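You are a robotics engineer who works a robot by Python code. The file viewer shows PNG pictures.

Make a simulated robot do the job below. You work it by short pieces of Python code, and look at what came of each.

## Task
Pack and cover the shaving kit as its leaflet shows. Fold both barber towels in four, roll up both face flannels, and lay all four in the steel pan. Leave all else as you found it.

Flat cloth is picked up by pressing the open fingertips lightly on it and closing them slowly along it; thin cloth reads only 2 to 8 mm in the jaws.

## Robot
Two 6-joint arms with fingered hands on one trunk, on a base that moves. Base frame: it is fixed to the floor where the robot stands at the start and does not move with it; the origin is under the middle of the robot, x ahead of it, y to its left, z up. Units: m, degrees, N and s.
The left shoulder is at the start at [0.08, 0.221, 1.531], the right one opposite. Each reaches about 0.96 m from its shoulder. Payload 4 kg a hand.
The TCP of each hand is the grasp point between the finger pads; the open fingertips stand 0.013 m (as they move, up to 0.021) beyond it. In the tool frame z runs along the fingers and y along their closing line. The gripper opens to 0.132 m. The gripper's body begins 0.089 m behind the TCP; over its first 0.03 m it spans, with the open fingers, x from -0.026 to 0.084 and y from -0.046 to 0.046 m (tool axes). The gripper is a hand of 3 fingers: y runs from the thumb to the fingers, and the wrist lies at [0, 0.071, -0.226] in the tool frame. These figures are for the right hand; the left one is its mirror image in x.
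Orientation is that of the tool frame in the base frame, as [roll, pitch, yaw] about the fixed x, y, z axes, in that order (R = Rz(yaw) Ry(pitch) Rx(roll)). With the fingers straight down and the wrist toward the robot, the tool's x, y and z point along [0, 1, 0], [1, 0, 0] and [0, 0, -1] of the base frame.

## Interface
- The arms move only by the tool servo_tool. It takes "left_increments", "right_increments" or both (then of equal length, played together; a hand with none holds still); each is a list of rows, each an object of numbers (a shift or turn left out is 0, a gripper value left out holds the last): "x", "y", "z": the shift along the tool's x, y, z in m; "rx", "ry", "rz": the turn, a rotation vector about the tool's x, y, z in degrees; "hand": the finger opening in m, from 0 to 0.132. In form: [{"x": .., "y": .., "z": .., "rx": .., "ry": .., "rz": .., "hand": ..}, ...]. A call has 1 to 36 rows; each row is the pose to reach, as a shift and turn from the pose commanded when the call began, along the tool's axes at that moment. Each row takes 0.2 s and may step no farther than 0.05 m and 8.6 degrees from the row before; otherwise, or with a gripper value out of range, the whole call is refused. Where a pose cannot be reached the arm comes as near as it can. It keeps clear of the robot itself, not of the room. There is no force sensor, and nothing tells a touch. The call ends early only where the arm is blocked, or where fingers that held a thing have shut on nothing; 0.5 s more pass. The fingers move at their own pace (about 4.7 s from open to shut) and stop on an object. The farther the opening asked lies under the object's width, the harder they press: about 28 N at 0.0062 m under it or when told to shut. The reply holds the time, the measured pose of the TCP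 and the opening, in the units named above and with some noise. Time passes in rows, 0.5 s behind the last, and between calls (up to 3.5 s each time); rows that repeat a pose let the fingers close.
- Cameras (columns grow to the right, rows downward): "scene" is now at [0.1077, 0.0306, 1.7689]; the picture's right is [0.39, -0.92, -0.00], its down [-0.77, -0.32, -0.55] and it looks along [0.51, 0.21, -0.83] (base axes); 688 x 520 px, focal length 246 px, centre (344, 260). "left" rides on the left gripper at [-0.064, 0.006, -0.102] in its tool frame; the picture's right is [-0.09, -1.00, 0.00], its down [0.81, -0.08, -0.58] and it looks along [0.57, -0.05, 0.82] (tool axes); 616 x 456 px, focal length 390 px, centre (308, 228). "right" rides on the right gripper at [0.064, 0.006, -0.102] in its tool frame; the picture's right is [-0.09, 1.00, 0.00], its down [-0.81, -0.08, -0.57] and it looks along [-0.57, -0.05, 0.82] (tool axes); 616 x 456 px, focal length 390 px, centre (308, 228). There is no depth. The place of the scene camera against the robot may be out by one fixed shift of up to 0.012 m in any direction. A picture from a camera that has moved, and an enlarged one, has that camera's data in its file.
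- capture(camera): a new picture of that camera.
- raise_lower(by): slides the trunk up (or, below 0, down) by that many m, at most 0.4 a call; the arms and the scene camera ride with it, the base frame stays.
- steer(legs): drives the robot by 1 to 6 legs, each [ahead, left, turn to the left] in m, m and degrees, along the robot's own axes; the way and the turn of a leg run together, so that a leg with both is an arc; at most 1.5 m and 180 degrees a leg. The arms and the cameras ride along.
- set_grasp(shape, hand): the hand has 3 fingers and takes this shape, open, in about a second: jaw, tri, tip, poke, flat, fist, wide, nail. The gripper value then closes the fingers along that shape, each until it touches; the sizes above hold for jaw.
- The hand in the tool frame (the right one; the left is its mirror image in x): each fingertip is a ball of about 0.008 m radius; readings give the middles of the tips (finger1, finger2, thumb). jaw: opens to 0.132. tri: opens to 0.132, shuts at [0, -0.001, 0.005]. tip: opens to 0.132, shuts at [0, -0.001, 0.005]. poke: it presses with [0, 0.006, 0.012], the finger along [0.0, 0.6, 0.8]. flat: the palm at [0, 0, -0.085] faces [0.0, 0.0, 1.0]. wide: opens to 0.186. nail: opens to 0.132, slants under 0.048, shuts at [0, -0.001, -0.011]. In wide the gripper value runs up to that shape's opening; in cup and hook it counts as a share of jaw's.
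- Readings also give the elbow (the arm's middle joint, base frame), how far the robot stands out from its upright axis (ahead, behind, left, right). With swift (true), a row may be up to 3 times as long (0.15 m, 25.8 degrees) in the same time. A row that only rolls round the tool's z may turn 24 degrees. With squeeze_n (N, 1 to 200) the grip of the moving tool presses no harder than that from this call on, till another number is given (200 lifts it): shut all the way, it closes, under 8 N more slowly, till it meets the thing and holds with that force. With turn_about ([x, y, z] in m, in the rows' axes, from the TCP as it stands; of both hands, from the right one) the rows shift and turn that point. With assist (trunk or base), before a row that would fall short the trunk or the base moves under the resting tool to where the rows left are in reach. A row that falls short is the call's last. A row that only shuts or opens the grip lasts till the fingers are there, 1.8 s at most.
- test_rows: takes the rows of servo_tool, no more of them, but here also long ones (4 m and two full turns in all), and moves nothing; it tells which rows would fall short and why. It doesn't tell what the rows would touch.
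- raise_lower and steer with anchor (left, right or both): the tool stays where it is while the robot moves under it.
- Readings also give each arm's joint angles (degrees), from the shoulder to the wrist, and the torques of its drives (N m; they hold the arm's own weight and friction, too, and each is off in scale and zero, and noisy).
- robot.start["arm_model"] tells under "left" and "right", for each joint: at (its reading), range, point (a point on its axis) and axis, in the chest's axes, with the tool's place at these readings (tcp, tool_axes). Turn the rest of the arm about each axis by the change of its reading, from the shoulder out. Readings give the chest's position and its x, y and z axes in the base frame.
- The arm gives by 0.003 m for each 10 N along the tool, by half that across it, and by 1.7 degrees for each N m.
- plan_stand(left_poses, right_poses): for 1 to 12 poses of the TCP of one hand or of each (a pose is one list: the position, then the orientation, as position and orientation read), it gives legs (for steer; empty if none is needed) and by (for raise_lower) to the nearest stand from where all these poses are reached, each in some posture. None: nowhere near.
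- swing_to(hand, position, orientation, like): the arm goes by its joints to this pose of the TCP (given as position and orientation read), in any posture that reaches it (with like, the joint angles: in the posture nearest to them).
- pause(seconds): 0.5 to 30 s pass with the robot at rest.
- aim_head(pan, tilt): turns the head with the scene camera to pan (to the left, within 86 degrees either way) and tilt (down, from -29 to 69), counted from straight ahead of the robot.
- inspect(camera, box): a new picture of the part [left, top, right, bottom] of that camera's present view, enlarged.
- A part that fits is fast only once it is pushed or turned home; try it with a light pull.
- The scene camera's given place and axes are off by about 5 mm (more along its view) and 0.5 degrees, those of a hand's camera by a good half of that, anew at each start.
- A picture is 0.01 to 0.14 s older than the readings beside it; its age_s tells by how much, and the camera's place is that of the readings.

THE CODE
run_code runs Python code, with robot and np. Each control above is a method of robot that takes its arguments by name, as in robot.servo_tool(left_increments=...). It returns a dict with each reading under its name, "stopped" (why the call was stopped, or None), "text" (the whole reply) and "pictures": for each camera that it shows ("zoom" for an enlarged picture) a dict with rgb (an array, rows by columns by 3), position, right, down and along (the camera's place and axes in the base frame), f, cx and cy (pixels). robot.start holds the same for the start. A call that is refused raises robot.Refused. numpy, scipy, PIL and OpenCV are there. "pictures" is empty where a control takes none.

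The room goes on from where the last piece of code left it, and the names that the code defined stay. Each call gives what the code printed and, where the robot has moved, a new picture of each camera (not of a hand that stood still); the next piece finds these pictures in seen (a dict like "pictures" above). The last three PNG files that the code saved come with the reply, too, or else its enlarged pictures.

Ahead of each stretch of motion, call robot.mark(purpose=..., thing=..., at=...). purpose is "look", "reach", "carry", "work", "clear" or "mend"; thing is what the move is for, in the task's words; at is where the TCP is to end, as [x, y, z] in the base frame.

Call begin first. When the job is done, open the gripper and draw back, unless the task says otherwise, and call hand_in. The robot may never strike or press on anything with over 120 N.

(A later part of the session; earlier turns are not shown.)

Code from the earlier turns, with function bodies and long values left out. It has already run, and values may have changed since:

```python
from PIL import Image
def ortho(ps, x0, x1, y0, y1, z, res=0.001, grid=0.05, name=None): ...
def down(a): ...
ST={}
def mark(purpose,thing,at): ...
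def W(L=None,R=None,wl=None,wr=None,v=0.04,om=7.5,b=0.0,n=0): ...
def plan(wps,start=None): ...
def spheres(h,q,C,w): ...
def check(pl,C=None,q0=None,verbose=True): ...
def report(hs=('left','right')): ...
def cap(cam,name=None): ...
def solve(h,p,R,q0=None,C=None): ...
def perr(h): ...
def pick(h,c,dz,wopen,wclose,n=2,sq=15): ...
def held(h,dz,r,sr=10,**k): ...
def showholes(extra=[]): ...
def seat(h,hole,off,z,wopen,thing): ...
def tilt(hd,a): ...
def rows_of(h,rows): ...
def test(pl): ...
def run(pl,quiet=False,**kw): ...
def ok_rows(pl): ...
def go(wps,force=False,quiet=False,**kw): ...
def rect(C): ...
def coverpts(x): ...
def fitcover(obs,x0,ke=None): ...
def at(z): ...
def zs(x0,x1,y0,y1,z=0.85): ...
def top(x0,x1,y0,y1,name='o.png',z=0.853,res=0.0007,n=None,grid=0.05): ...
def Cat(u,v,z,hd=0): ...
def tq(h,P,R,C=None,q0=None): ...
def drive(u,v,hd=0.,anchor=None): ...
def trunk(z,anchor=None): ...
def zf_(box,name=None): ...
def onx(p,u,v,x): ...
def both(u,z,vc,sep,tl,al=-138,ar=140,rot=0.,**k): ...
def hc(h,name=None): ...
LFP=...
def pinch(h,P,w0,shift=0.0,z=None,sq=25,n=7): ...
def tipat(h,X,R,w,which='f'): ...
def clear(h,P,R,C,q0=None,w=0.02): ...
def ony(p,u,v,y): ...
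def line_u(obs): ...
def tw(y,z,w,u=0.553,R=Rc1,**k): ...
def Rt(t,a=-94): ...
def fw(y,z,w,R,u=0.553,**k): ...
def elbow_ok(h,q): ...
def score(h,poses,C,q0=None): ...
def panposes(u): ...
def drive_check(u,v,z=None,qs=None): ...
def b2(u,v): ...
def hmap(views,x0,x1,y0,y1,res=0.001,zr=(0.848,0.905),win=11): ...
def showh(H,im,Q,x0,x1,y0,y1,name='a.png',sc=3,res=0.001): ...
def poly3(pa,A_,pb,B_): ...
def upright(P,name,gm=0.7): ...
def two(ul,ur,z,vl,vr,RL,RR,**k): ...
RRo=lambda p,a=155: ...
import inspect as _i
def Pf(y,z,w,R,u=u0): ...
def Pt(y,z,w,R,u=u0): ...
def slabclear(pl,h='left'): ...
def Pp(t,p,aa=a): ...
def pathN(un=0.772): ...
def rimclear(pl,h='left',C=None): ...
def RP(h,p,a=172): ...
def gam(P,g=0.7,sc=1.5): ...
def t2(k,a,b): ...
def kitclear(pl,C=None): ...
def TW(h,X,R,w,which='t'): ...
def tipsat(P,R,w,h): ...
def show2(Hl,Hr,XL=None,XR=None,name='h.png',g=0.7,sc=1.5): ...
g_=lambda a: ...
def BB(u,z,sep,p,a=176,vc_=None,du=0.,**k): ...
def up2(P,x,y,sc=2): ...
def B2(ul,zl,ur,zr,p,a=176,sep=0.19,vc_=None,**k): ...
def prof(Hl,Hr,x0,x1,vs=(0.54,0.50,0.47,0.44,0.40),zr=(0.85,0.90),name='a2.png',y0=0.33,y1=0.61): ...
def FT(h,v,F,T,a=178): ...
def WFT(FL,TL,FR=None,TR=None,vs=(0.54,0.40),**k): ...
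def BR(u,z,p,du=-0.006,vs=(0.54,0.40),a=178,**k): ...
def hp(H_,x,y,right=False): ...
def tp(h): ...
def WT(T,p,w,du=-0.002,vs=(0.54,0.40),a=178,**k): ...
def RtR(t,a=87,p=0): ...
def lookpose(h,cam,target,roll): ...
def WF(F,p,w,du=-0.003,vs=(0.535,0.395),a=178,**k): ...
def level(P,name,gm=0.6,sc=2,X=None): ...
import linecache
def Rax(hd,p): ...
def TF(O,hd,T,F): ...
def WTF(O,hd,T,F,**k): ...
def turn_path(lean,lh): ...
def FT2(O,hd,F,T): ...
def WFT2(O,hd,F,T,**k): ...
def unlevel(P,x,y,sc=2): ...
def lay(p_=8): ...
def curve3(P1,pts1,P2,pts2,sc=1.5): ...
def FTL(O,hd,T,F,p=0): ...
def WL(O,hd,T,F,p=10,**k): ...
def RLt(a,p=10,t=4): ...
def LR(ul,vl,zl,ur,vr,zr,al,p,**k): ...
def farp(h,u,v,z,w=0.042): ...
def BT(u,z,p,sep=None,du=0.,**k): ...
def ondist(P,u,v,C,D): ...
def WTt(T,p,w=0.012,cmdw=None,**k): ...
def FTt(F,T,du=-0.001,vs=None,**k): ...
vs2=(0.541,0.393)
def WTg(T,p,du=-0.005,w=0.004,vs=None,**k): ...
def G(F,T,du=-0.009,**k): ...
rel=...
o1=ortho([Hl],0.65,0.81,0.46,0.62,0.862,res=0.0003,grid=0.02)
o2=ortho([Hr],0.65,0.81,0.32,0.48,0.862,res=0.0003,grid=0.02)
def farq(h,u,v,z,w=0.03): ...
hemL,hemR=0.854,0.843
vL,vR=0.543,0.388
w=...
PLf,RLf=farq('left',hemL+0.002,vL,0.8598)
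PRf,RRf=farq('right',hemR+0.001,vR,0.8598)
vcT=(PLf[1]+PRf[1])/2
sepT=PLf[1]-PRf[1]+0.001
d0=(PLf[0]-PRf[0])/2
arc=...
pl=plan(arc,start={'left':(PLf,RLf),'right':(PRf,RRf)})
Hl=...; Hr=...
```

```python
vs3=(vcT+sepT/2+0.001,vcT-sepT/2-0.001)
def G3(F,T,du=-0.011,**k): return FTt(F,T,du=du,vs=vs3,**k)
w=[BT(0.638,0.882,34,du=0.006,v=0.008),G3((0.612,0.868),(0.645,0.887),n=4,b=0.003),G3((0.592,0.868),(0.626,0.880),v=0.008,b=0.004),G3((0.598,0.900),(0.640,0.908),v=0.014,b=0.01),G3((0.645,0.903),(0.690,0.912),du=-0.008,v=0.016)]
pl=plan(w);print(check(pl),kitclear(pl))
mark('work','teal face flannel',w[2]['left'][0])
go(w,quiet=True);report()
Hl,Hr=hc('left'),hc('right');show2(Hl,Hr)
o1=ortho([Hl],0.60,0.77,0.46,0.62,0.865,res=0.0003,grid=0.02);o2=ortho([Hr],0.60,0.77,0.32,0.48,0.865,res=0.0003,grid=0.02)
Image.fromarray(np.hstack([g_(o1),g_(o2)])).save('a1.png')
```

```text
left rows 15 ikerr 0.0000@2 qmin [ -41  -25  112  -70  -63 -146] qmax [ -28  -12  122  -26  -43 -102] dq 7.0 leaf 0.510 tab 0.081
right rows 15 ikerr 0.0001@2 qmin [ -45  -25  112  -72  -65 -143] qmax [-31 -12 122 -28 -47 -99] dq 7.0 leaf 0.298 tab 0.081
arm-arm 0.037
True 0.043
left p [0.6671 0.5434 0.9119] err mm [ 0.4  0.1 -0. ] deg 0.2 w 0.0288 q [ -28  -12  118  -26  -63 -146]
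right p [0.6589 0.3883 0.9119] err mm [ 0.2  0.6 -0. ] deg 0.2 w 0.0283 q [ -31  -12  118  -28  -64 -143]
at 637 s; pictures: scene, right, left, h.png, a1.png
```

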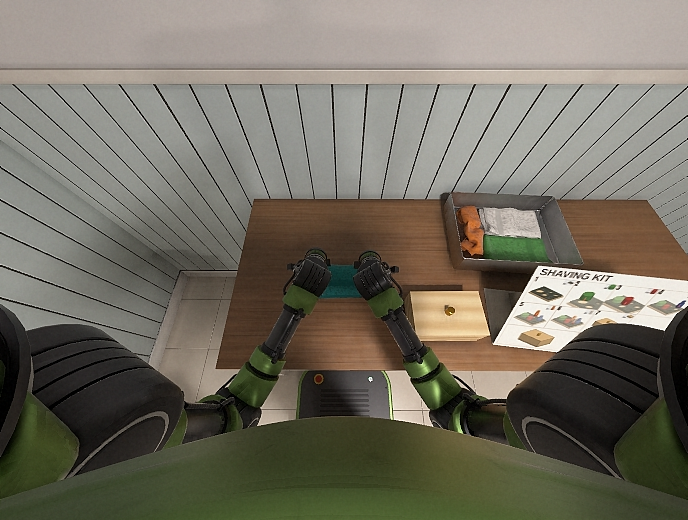

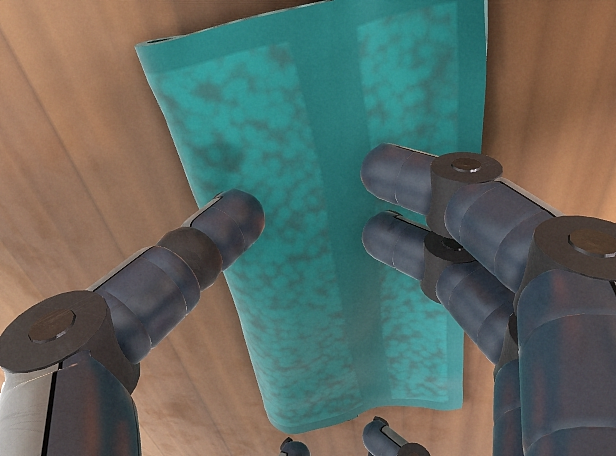

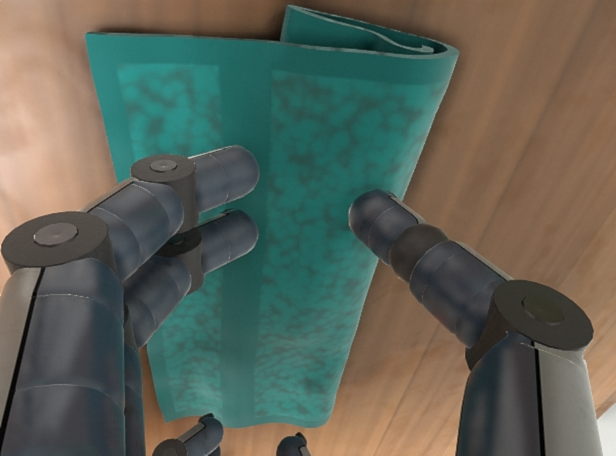

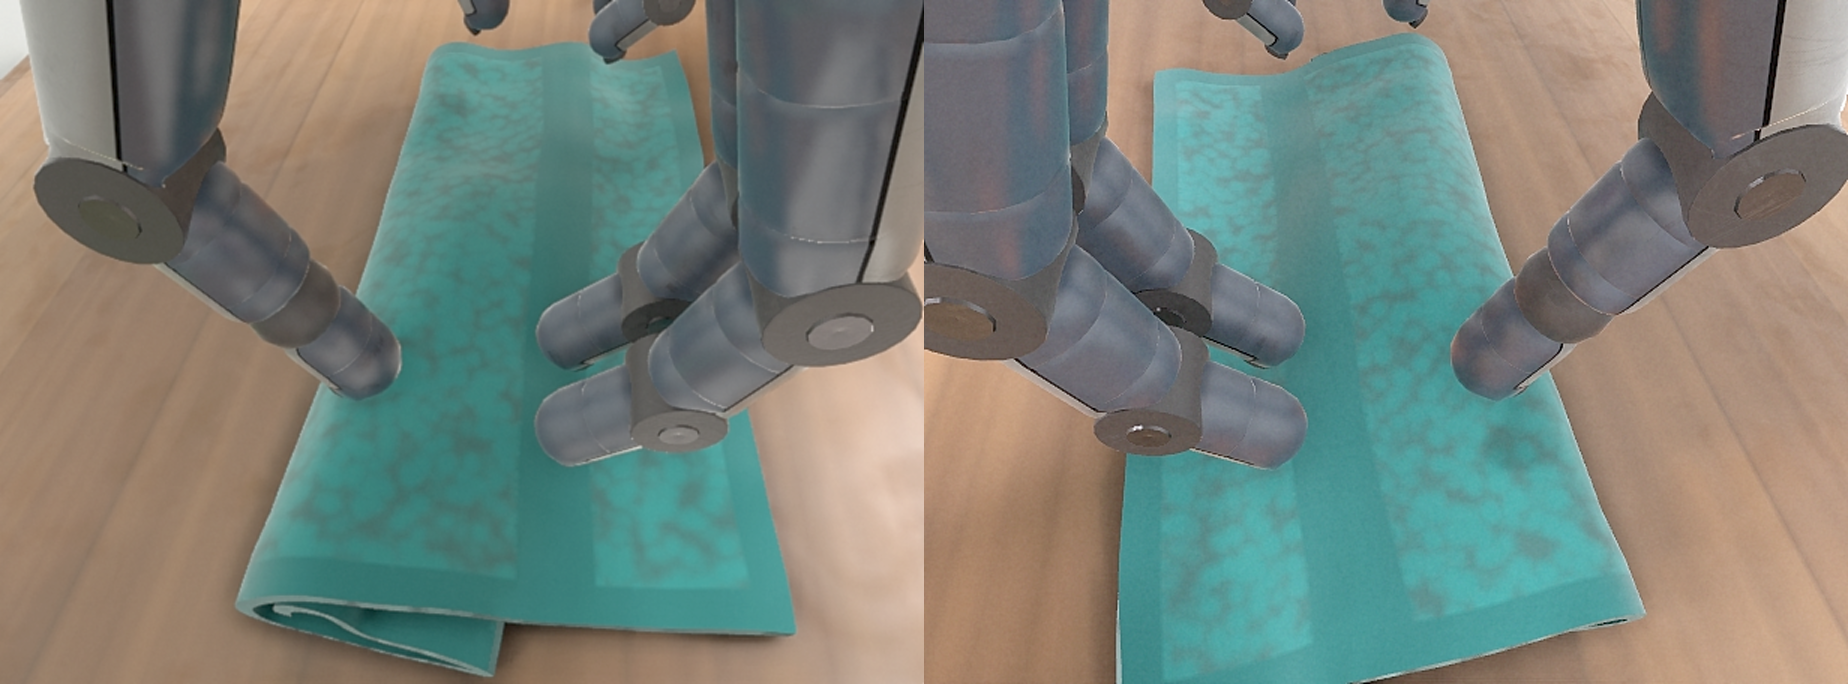

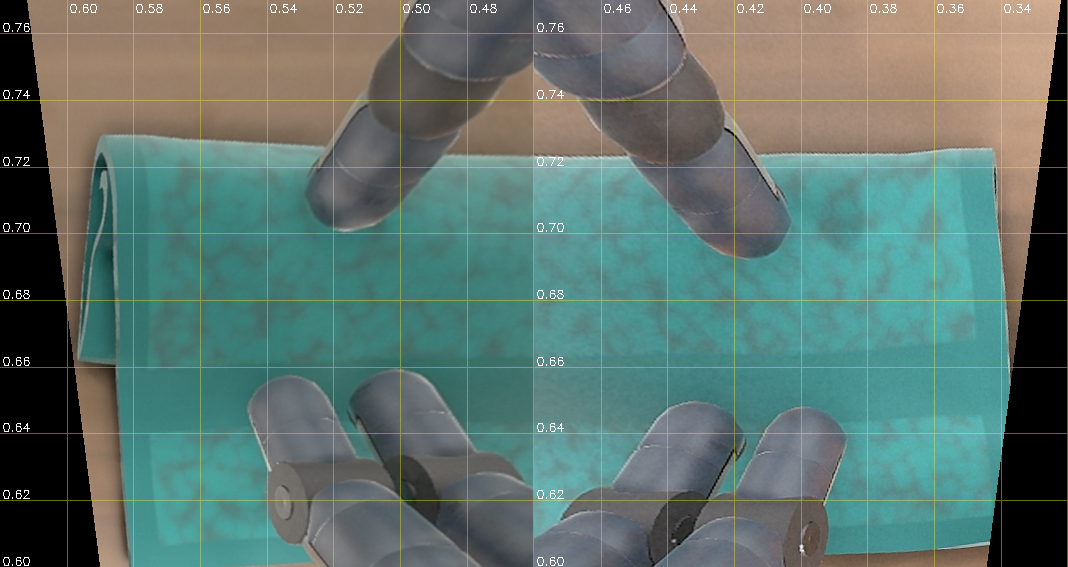

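```python
def armclear(qL,qR,C,w=0.012):
    a=spheres('left',qL,C,w);b=spheres('right',qR,C,w)
    aa=(np.linalg.norm(a[0][:,None]-b[0][None],axis=2)-a[1][:,None]-b[1][None]).min()
    lf=min((np.linalg.norm(s[0][:,None]-LFP[None],axis=2).min(1)-s[1]).min() for s in(a,b))
    return aa,lf
def Rw(a,t,p): return tilt(0,p)@tilt(87,t)@down(a)
import itertools,time
t0=time.time();res=[]
for bu,bv,bz,hd in itertools.product((0.20,0.24),(0.30,0.38,0.46),(1.40,1.46),(-25,-40)):
    C=Cat(bu,bv,bz,hd)
    for aL,aR,pL_,pR_ in((120,90,0,12),(130,90,-5,15),(120,100,5,20)):
        qL,eL=solve('left',[0.925,0.016,0.912],Rw(aL,15,pL_),q0=[-20,35,60,0,-80,-160],C=C);qR,eR=solve('right',[0.785,0.022,0.912],Rw(aR,20,pR_),q0=[20,35,60,-20,-80,-110],C=C)
        if max(eL,eR)<0.003:
            aa,lf=armclear(qL,qR,C);res.append((round(min(aa,lf-0.01),3),round(aa,3),round(lf,3),(bu,bv,bz,hd),(aL,aR,pL_,pR_),qL.round().astype(int).tolist(),qR.round().astype(int).tolist()))
res.sort(reverse=True)
for r_ in res[:12]: print(r_)
print(len(res),time.time()-t0)
print([ (k,v) for k,v in ST.items() if 'out' in k or 'stand' in k or 'base' in k])
```

```text
0 4.979474306106567
[('stands out', [0.51, 0.29, 0.32, 0.32]), ("left joints allow a turn about the tool's z of", [20.0, -80.0]), ("right joints allow a turn about the tool's z of", [80.0, -20.0]), ('right hand out of reach, approached as far as the arm can', "row 15 (row 15: the arm would meet the robot's body; short by 0.025 m and 1.0 degrees)")]
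at 637 s; pictures: none, as the robot has not moved
```

```python
for st_ in((0.24,0.30,1.40,-40),(0.24,0.25,1.40,-30),(0.24,0.2,1.44,-40)):
    C=Cat(*st_)
    for aL in(120,135,150):
        qL,eL=solve('left',[0.925,0.016,0.912],Rw(aL,15,5),q0=[-20,35,60,0,-80,-160],C=C);qR,eR=solve('right',[0.785,0.022,0.912],Rw(90,20,12),q0=[20,35,60,-20,-80,-110],C=C)
        print(st_,aL,qL.round(),round(eL,3),qR.round(),round(eR,3),np.round(armclear(qL,qR,C),3))
print()
for ut,pp in((0.90,5),(0.83,0),(0.77,-8)):
  for bu,bz in itertools.product((0.20,0.24),(1.52,1.58,1.64)):
    C=Cat(bu,-0.185,bz,0);o=[]
    for z in(0.905,1.02):
        qL,eL=solve('left',[ut,-0.115,z],RP('left',pp,177),q0=[-20,25,60,-15,-50,-150],C=C);qR,eR=solve('right',[ut,-0.255,z],RP('right',pp,177),q0=[-20,25,60,-15,-50,-150],C=C)
        o.append('e%.3f J4 %d clr %s'%(max(eL,eR),qL[2],np.round(armclear(qL,qR,C),3)))
    print(ut,pp,bu,bz,' | '.join(o))
```

```text
(0.24, 0.3, 1.4, -40) 120 [  -3.   36.   64.   -2.  -69. -172.] 0.154 [-33.  33.  69. -18. -87. -96.] 0.0 [-0.014  0.005]
(0.24, 0.3, 1.4, -40) 135 [  -5.   34.   66.  -13.  -67. -172.] 0.06 [-33.  33.  69. -18. -87. -96.] 0.0 [-0.027  0.005]
(0.24, 0.3, 1.4, -40) 150 [  -7.   34.   65.  -25.  -67. -165.] 0.0 [-33.  33.  69. -18. -87. -96.] 0.0 [-0.041  0.005]
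(0.24, 0.25, 1.4, -30) 120 [ -11.   38.   62.   -1.  -68. -172.] 0.17 [-29.  26.  81. -20. -93. -92.] 0.0 [-0.018 -0.012]
(0.24, 0.25, 1.4, -30) 135 [ -12.   35.   64.  -12.  -66. -172.] 0.075 [-29.  26.  81. -20. -93. -92.] 0.0 [-0.032 -0.012]
(0.24, 0.25, 1.4, -30) 150 [ -14.   35.   64.  -23.  -66. -168.] 0.0 [-29.  26.  81. -20. -93. -92.] 0.0 [-0.046 -0.012]
(0.24, 0.2, 1.44, -40) 120 [   4.   25.   76.    2.  -70. -172.] 0.199 [-43.  32.  64. -21. -85. -85.] 0.0 [-0.025 -0.01 ]
(0.24, 0.2, 1.44, -40) 135 [   3.   23.   79.   -8.  -66. -172.] 0.106 [-43.  32.  64. -21. -85. -85.] 0.0 [-0.04 -0.01]
(0.24, 0.2, 1.44, -40) 150 [   1.   22.   79.  -20.  -65. -172.] 0.006 [-43.  32.  64. -21. -85. -85.] 0.0 [-0.053 -0.01 ]

0.9 5 0.2 1.52 e0.000 J4 49 clr [0.023 0.018] | e0.000 J4 72 clr [0.023 0.051]
0.9 5 0.2 1.58 e0.000 J4 19 clr [0.023 0.084] | e0.000 J4 62 clr [0.023 0.091]
0.9 5 0.2 1.64 e0.051 J4 25 clr [0.042 0.085] | e0.000 J4 48 clr [0.023 0.131]
0.9 5 0.24 1.52 e0.000 J4 62 clr [0.023 0.003] | e0.000 J4 82 clr [0.023 0.033]
0.9 5 0.24 1.58 e0.000 J4 45 clr [0.023 0.045] | e0.000 J4 73 clr [0.023 0.076]
0.9 5 0.24 1.64 e0.012 J4 16 clr [0.028 0.102] | e0.000 J4 61 clr [0.023 0.114]
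0.83 0 0.2 1.52 e0.000 J4 67 clr [ 0.023 -0.007] | e0.000 J4 85 clr [0.023 0.04 ]
0.83 0 0.2 1.58 e0.000 J4 51 clr [0.023 0.023] | e0.000 J4 77 clr [0.023 0.075]
0.83 0 0.2 1.64 e0.000 J4 20 clr [0.023 0.072] | e0.000 J4 66 clr [0.023 0.105]
0.83 0 0.24 1.52 e0.000 J4 76 clr [ 0.023 -0.016] | e0.000 J4 94 clr [0.023 0.029]
0.83 0 0.24 1.58 e0.000 J4 63 clr [0.023 0.014] | e0.000 J4 85 clr [0.023 0.067]
0.83 0 0.24 1.64 e0.000 J4 44 clr [0.023 0.048] | e0.000 J4 75 clr [0.023 0.097]
0.77 -8 0.2 1.52 e0.000 J4 75 clr [ 0.023 -0.016] | e0.000 J4 92 clr [0.023 0.041]
0.77 -8 0.2 1.58 e0.000 J4 62 clr [0.023 0.012] | e0.000 J4 84 clr [0.023 0.074]
0.77 -8 0.2 1.64 e0.000 J4 42 clr [0.023 0.04 ] | e0.000 J4 74 clr [0.023 0.101]
0.77 -8 0.24 1.52 e0.000 J4 83 clr [ 0.023 -0.022] | e0.000 J4 100 clr [0.023 0.034]
0.77 -8 0.24 1.58 e0.000 J4 71 clr [0.023 0.005] | e0.000 J4 92 clr [0.023 0.066]
0.77 -8 0.24 1.64 e0.000 J4 55 clr [0.023 0.033] | e0.000 J4 82 clr [0.023 0.095]
at 637 s; pictures: none, as the robot has not moved
```

```python
vs4=(0.539,0.396)
def G4(F,T,du=-0.006,**k): return FTt(F,T,du=du,vs=vs4,**k)
w1=[G4((0.646,0.874),(0.696,0.885),v=0.012,b=0.003),G4((0.648,0.8622),(0.696,0.8715),v=0.006)]
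w2=[G4((0.665,0.8624),(0.692,0.8712),n=6),W(wl=0.0,wr=0.0,n=3)]
mark('reach','teal face flannel',w1[-1]['left'][0])
go(w1,quiet=True);report();print(tp('left'),tp('right'))
Hl,Hr=hc('left'),hc('right');show2(Hl,Hr,name='a1.png')
go(w2,quiet=True,squeeze_n=25);report();print(tp('left'),tp('right'))
Hl,Hr=hc('left'),hc('right');show2(Hl,Hr)
```

```text
left p [0.6712 0.5388 0.8718] err mm [-0.1 -0.2  0.5] deg 0.1 w 0.032 q [ -29  -12  111  -28  -57 -142]
right p [0.6652 0.3966 0.8727] err mm [-0.   0.6  1.4] deg 0.1 w 0.0315 q [ -32  -11  111  -30  -59 -139]
(array([0.6481, 0.8619]), array([0.6977, 0.8721])) (array([0.6423, 0.8638]), array([0.6905, 0.8724]))
left p [0.6773 0.5386 0.8713] err mm [ 0.  -0.4  0.2] deg 0.3 w 0.01 q [ -30  -14  110  -35  -51 -136]
right p [0.6708 0.3968 0.8713] err mm [-0.5  0.8  0.2] deg 0.2 w 0.013 q [ -33  -14  110  -37  -53 -133]
(array([0.6701, 0.8654]), array([0.6853, 0.8725])) (array([0.6612, 0.8654]), array([0.6787, 0.8724]))
at 641 s; pictures: scene, right, left, a1.png, h.png
```

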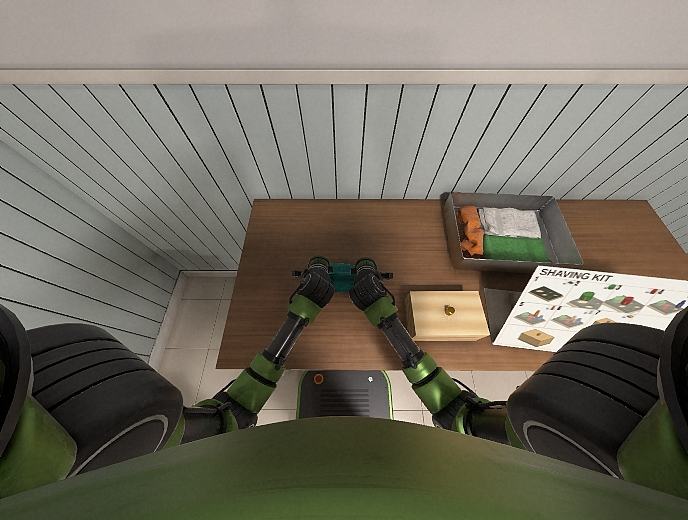

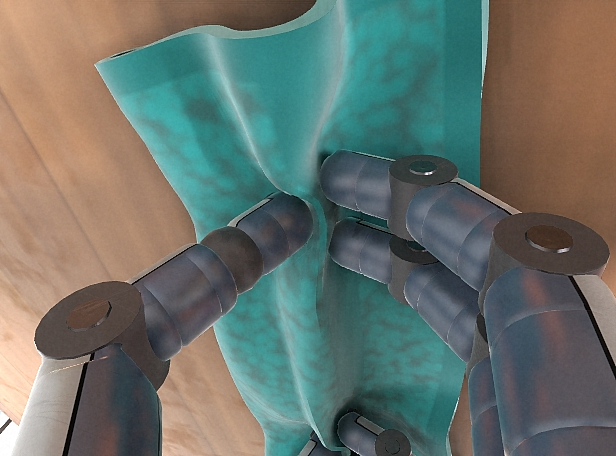

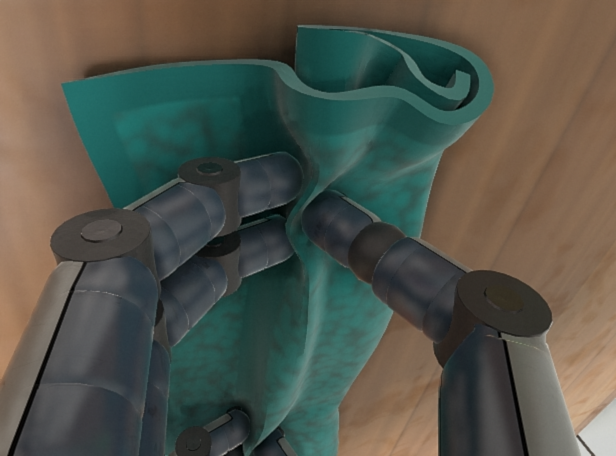

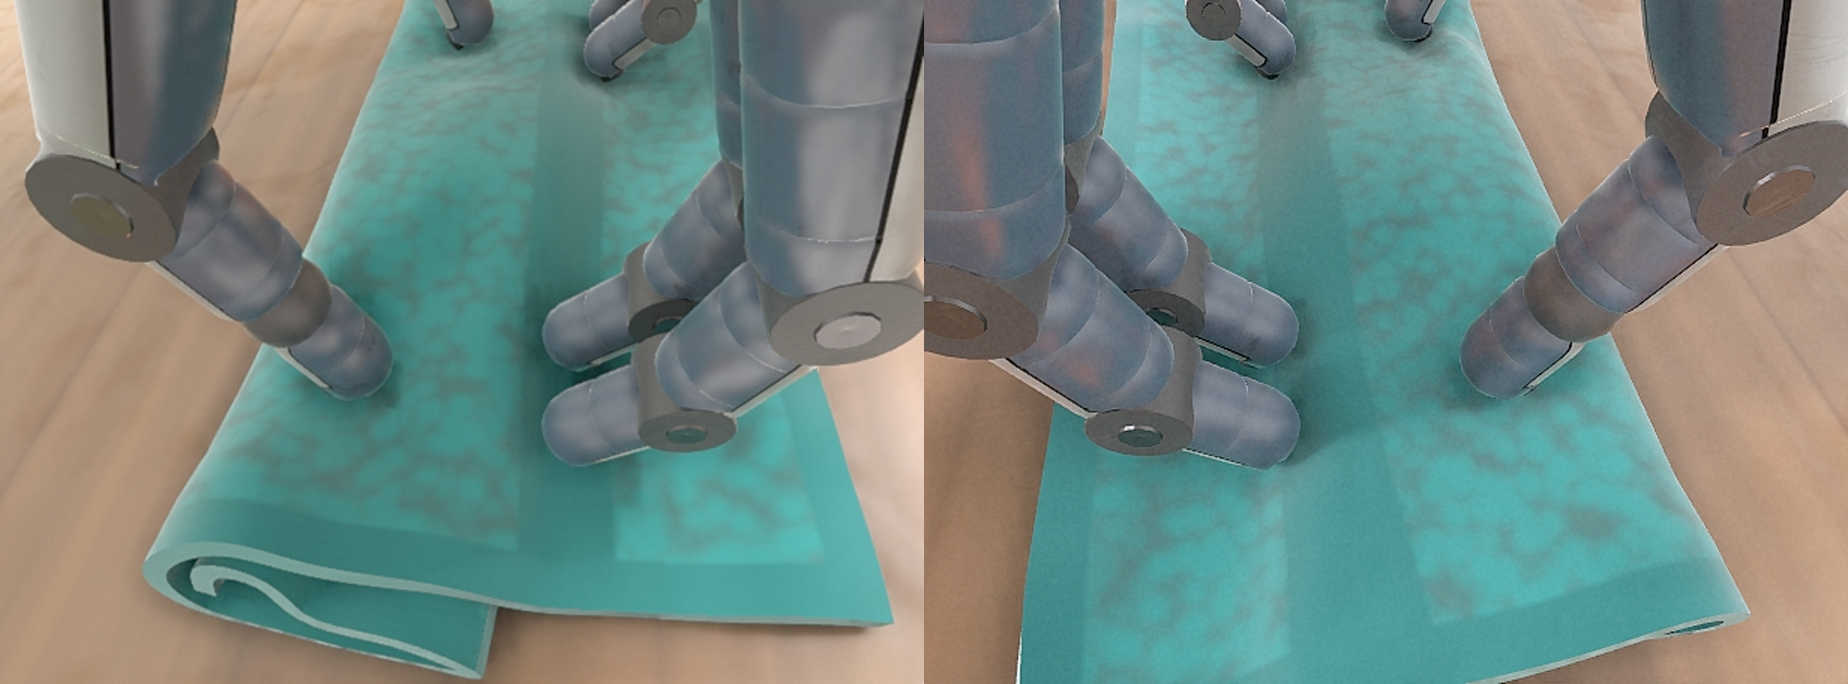

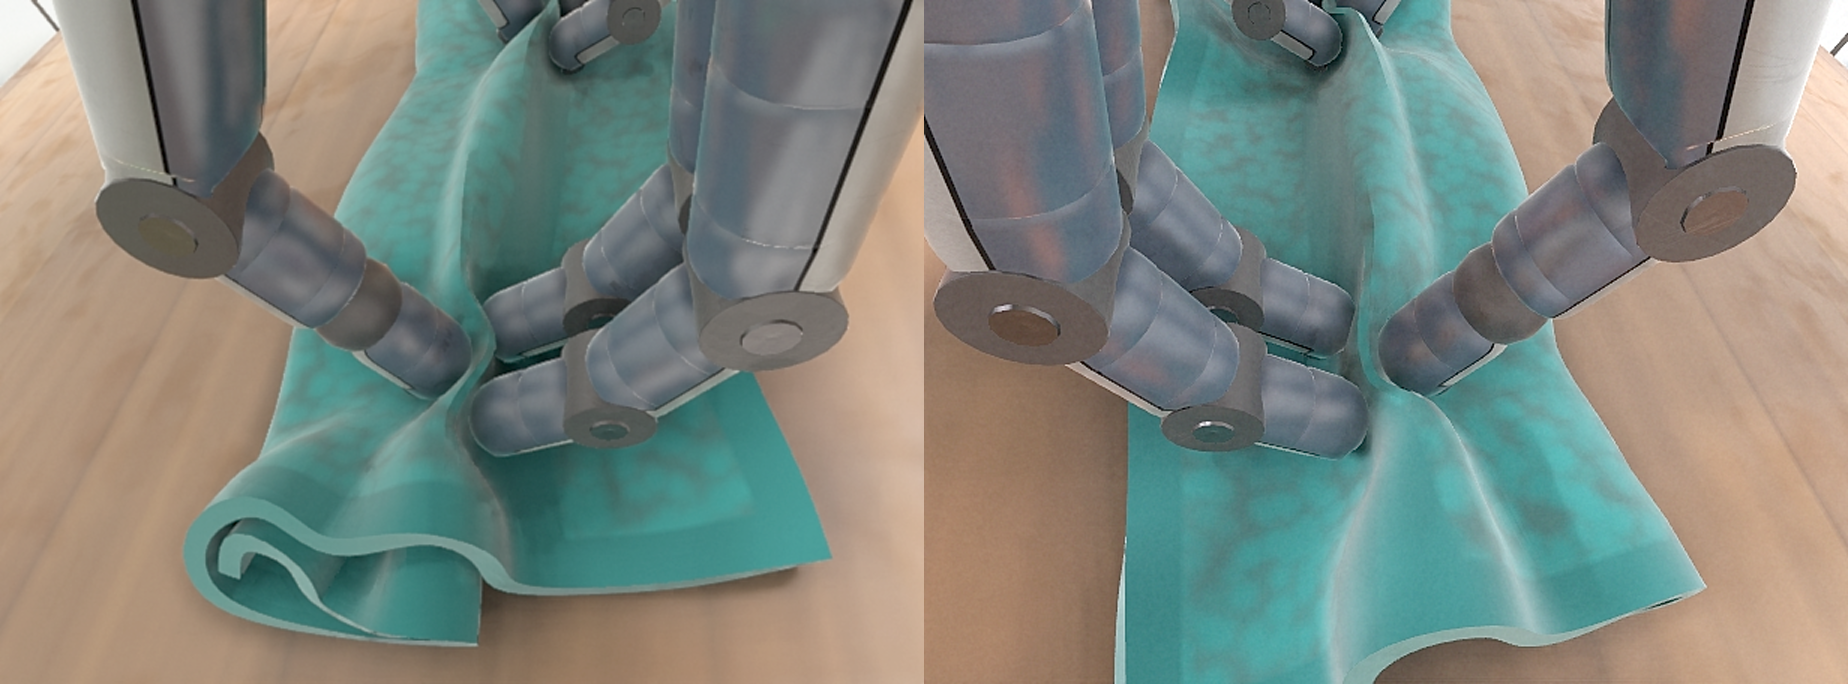

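```python
vcT=(vs4[0]+vs4[1])/2;sepT=vs4[0]-vs4[1]-0.002
mark('carry','teal face flannel',[0.89,-0.198,0.91])
go([BT(0.682,0.915,8,du=0.002,v=0.011)],quiet=True);report()
Hl,Hr=hc('left'),hc('right');show2(Hl,Hr)
```

```text
left p [0.6843 0.5377 0.9146] err mm [ 0.3 -0.3 -0.4] deg 0.1 w 0.0097 q [ -27   -8  115  -24  -65 -148]
right p [0.6801 0.3973 0.9148] err mm [ 0.1  0.3 -0.2] deg 0.1 w 0.013 q [ -30   -8  115  -26  -66 -145]
at 643 s; pictures: scene, right, left, h.png
```

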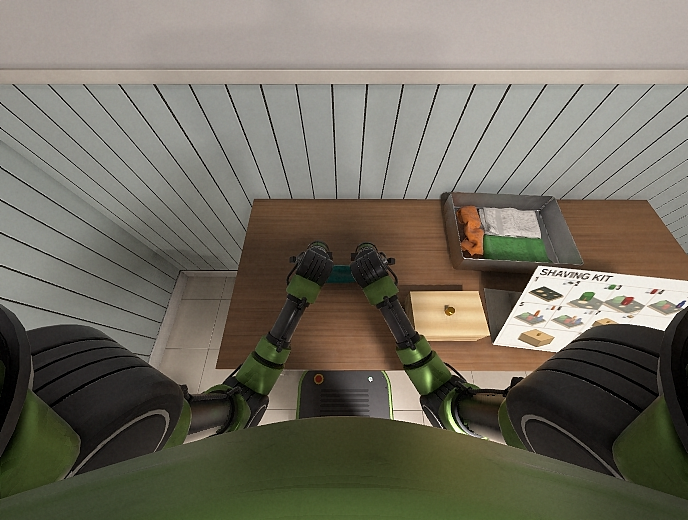

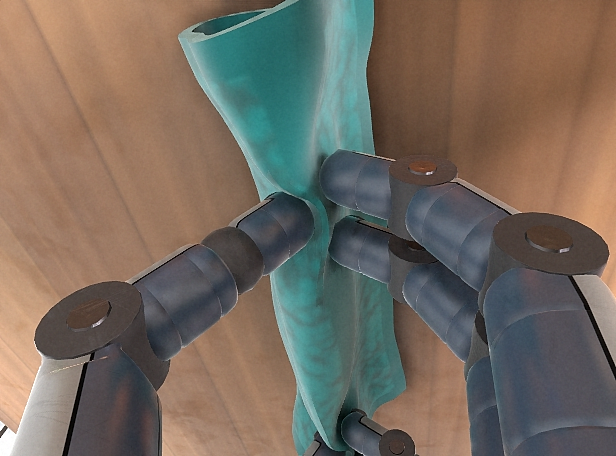

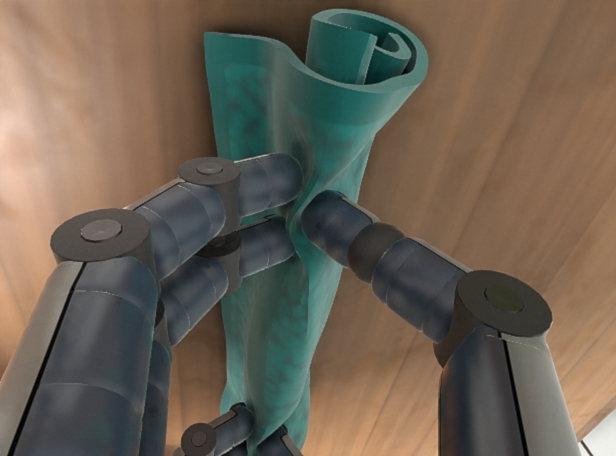

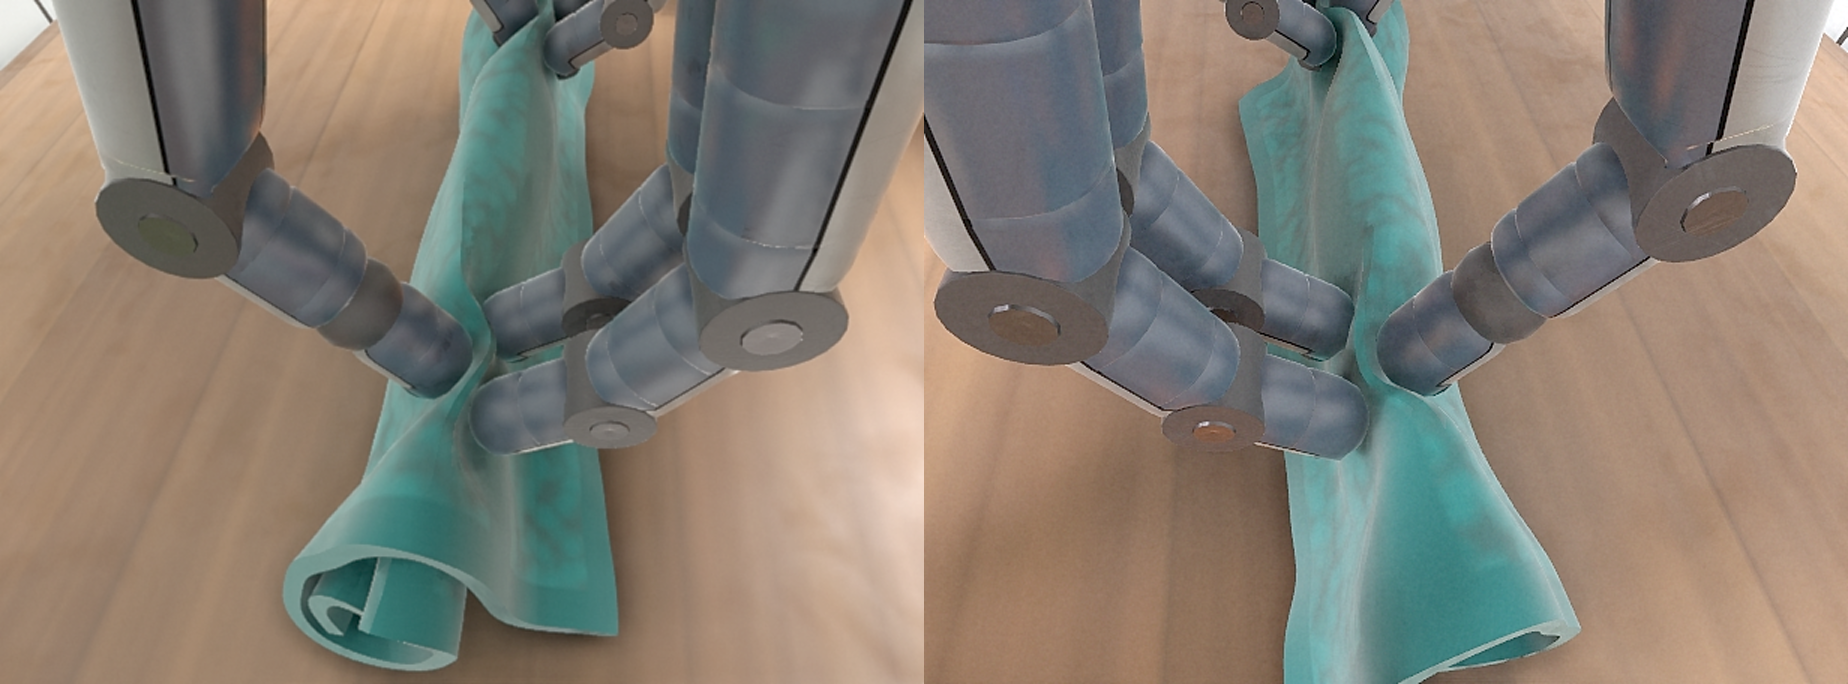

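```python
import re
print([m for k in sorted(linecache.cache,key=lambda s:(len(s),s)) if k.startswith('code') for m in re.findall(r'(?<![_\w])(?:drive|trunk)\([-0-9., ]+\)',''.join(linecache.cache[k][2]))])
up=[BT(0.72,0.955,6,v=0.02,b=0.03),BT(0.87,0.975,6,v=0.03)]
pl=plan(up);check(pl);qs=dict(check.q)
print('drive',drive_check(0.205,-0.198,z=1.60,qs=qs))
C3=Cat(0.205,-0.198,1.60,0.2)
def BP(u,z,p,**k): return W(L=([u,-0.198+sepT/2,z],RP('left',p,177)),R=([u,-0.198-sepT/2,z],RP('right',p,177)),**k)
st={'left':(np.array([0.857,-0.198+sepT/2,1.135]),RP('left',6,177)),'right':(np.array([0.857,-0.198-sepT/2,1.135]),RP('right',6,177))}
layT=[BP(0.925,1.03,12,v=0.025,b=0.03),BP(0.945,0.962,16,v=0.016,b=0.008),BP(0.915,0.938,16,v=0.009,b=0.01),BP(0.885,0.915,14,v=0.009)]
pl=plan(layT,start=st);check(pl,C=C3,q0=qs);print(min(rimclear(pl,h='right')),min(rimclear(pl,h='left')))
```

```text
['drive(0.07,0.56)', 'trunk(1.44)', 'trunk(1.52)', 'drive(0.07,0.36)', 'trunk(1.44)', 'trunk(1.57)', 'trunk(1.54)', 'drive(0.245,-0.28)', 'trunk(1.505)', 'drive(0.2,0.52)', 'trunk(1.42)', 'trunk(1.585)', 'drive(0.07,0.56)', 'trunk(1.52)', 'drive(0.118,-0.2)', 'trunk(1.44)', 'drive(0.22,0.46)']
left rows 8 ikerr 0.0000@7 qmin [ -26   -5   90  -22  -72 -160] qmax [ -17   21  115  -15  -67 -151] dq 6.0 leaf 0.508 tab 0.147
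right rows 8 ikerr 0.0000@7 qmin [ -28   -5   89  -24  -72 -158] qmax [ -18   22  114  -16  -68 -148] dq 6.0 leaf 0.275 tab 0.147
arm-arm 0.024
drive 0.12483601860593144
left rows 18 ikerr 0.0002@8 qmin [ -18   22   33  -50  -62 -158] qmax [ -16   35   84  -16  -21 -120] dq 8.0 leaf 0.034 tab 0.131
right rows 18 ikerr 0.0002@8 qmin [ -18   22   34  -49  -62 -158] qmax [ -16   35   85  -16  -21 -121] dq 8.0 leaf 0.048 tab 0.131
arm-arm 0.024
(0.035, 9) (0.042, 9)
at 643 s; pictures: none, as the robot has not moved
```

```python
print(up,layT)
print(tp('left'),tp('right'))
```

```text
[{'left': ([0.72, 0.538, 0.955], array([[ 0.052 , -0.9932,  0.1045],
       [-0.9986, -0.0523,  0.    ],
       [ 0.0055, -0.1044, -0.9945]])), 'right': ([0.72, 0.397, 0.955], array([[-0.052 , -0.9932,  0.1045],
       [-0.9986,  0.0523,  0.    ],
       [-0.0055, -0.1044, -0.9945]])), 'wleft': None, 'wright': None, 'v': 0.02, 'om': 7.5, 'b': 0.03, 'n': 0}, {'left': ([0.87, 0.538, 0.975], array([[ 0.052 , -0.9932,  0.1045],
       [-0.9986, -0.0523,  0.    ],
       [ 0.0055, -0.1044, -0.9945]])), 'right': ([0.87, 0.397, 0.975], array([[-0.052 , -0.9932,  0.1045],
       [-0.9986,  0.0523,  0.    ],
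       [-0.0055, -0.1044, -0.9945]])), 'wleft': None, 'wright': None, 'v': 0.03, 'om': 7.5, 'b': 0.0, 'n': 0}] [{'left': ([0.925, -0.1275, 1.03], array([[ 0.0512, -0.9768,  0.2079],
       [-0.9986, -0.0523,  0.    ],
       [ 0.0109, -0.2076, -0.9781]])), 'right': ([0.925, -0.2685, 1.03], array([[-0.0512, -0.9768,  0.2079],
       [-0.9986,  0.0523,  0.    ],
       [-0.0109, -0.2076, -0.9781]])), 'wleft': None, 'wright': None, 'v': 0.025, 'om': 7.5, 'b': 0.03, 'n': 0}, {'left': ([0.945, -0.1275, 0.962], array([[ 0.0503, -0.9599,  0.2756],
       [-0.9986, -0.0523,  0.    ],
       [ 0.0144, -0.2753, -0.9613]])), 'right': ([0.945, -0.2685, 0.962], array([[-0.0503, -0.9599,  0.2756],
       [-0.9986,  0.0523,  0.    ],
       [-0.0144, -0.2753, -0.9613]])), 'wleft': None, 'wright': None, 'v': 0.016, 'om': 7.5, 'b': 0.008, 'n': 0}, {'left': ([0.915, -0.1275, 0.938], array([[ 0.0503, -0.9599,  0.2756],
       [-0.9986, -0.0523,  0.    ],
       [ 0.0144, -0.2753, -0.9613]])), 'right': ([0.915, -0.2685, 0.938], array([[-0.0503, -0.9599,  0.2756],
       [-0.9986,  0.0523,  0.    ],
       [-0.0144, -0.2753, -0.9613]])), 'wleft': None, 'wright': None, 'v': 0.009, 'om': 7.5, 'b': 0.01, 'n': 0}, {'left': ([0.885, -0.1275, 0.915], array([[ 0.0508, -0.969 ,  0.2419],
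       [-0.9986, -0.0523,  0.    ],
       [ 0.0127, -0.2416, -0.9703]])), 'right': ([0.885, -0.2685, 0.915], array([[-0.0508, -0.969 ,  0.2419],
       [-0.9986,  0.0523,  0.    ],
       [-0.0127, -0.2416, -0.9703]])), 'wleft': None, 'wright': None, 'v': 0.009, 'om': 7.5, 'b': 0.0, 'n': 0}]
(array([0.6763, 0.9098]), array([0.6924, 0.9147])) (array([0.6692, 0.9095]), array([0.6874, 0.9164]))
at 643 s; pictures: none, as the robot has not moved
```

```python
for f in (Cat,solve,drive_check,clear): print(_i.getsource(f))
src=[v for k,v in __import__('linecache').cache.items() if k.startswith('code')]
print(len(src))
import linecache
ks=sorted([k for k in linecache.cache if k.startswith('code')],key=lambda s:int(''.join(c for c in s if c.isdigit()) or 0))
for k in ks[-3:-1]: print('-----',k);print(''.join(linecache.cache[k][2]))
```

```text
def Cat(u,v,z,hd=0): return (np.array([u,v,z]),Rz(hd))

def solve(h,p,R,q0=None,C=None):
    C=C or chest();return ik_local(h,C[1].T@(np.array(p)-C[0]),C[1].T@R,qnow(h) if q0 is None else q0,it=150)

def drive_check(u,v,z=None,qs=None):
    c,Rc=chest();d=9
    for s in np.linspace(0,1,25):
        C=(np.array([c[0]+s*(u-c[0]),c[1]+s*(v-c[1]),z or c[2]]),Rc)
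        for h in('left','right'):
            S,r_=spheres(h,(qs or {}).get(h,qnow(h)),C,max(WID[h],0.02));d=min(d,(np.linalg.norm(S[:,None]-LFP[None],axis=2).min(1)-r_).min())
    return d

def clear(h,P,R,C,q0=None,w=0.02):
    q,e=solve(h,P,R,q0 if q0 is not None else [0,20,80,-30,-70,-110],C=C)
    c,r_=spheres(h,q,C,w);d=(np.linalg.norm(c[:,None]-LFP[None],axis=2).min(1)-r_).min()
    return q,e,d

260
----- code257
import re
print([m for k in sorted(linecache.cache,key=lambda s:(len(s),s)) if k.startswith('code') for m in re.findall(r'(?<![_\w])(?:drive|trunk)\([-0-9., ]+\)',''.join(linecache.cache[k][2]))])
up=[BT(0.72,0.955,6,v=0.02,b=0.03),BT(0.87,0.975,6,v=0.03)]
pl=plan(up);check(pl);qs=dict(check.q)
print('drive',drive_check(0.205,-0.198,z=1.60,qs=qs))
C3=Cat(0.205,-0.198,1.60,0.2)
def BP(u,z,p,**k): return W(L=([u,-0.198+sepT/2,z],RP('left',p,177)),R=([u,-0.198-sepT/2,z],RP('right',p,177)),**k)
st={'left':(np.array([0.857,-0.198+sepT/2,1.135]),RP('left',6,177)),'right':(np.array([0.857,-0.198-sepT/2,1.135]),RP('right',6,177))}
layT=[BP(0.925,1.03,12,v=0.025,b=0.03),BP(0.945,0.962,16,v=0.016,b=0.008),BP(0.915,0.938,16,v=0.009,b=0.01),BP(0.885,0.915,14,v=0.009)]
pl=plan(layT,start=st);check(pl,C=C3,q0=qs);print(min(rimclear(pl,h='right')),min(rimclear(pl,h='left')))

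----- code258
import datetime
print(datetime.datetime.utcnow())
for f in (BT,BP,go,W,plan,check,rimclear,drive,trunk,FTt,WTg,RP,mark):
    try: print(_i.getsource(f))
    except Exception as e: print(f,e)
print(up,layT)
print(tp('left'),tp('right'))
at 643 s; pictures: none, as the robot has not moved
```

```python
pl=plan(up);check(pl,verbose=False);qs=dict(check.q)
for zc in (1.60,1.63):
  for p in (3,6,9):
    C3=Cat(0.205,-0.198,zc,0.2)
    st={'left':(np.array([0.857,-0.198+sepT/2,0.975+zc-1.44]),RP('left',6,177)),'right':(np.array([0.857,-0.198-sepT/2,0.975+zc-1.44]),RP('right',6,177))}
    lay_=[BP(0.925,1.03,p,v=0.025,b=0.03),BP(0.945,0.962,p,v=0.016,b=0.008),BP(0.915,0.938,p,v=0.009,b=0.01),BP(0.885,0.915,p,v=0.009)]
    pl=plan(lay_,start=st);print(zc,p);check(pl,C=C3,q0=qs);print(min(rimclear(pl,h='right')),min(rimclear(pl,h='left')))
```

```text
1.6 3
left rows 18 ikerr 0.0160@9 qmin [ -17   23    2  -39  -64 -158] qmax [ -15   53   83  -16  -17 -129] dq 22.0 leaf 0.084 tab 0.134
right rows 18 ikerr 0.0143@9 qmin [ -17   23    2  -38  -64 -158] qmax [ -15   55   84  -16  -17 -130] dq 21.0 leaf 0.094 tab 0.134
arm-arm 0.024
(0.035, 9) (0.042, 9)
1.6 6
left rows 18 ikerr 0.0038@9 qmin [ -17   23   12  -42  -63 -158] qmax [ -15   48   84  -16  -20 -127] dq 16.0 leaf 0.068 tab 0.133
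right rows 18 ikerr 0.0025@9 qmin [ -17   23   12  -41  -63 -158] qmax [ -15   48   84  -16  -20 -127] dq 14.0 leaf 0.078 tab 0.133
arm-arm 0.024
(0.035, 9) (0.042, 9)
1.6 9
left rows 18 ikerr 0.0001@9 qmin [ -18   22   20  -41  -63 -158] qmax [ -16   44   84  -16  -21 -129] dq 11.0 leaf 0.054 tab 0.133
right rows 18 ikerr 0.0001@10 qmin [ -17   22   23  -39  -63 -158] qmax [ -15   42   84  -16  -22 -131] dq 10.0 leaf 0.065 tab 0.133
arm-arm 0.024
(0.035, 9) (0.042, 9)
1.63 3
left rows 19 ikerr 0.0388@10 qmin [ -17   23   21  -32  -64 -158] qmax [ -15   45   84  -16  -21 -135] dq 14.0 leaf 0.094 tab 0.142
right rows 19 ikerr 0.0391@10 qmin [ -17   22   17  -32  -64 -158] qmax [ -15   46   84  -16  -21 -135] dq 13.0 leaf 0.109 tab 0.142
arm-arm 0.024
(0.035, 9) (0.042, 9)
1.63 6
left rows 19 ikerr 0.0293@10 qmin [ -18   22    2  -65  -63 -158] qmax [ -15   52   84  -16  -12 -102] dq 18.0 leaf 0.104 tab 0.139
right rows 19 ikerr 0.0287@10 qmin [ -17   22    2  -63  -63 -158] qmax [ -15   52   84  -16  -12 -103] dq 19.0 leaf 0.116 tab 0.138
arm-arm 0.024
(0.035, 9) (0.042, 9)
1.63 9
left rows 19 ikerr 0.0237@10 qmin [ -18   22   12  -72  -63 -158] qmax [-16  43  84 -16 -15 -95] dq 15.0 leaf 0.090 tab 0.136
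right rows 19 ikerr 0.0205@10 qmin [ -17   22   12  -72  -63 -158] qmax [-15  44  85 -16 -15 -95] dq 13.0 leaf 0.104 tab 0.135
arm-arm 0.024
(0.035, 9) (0.042, 9)
at 643 s; pictures: none, as the robot has not moved
```

```python
Hl=hc('left');Hr=hc('right');show2(Hl,Hr,name='h.png')
S=cap('scene');Image.fromarray(S['rgb']).resize((1376,1040)).save('s.png')
```

```text
at 645 s; pictures: h.png, s.png
```

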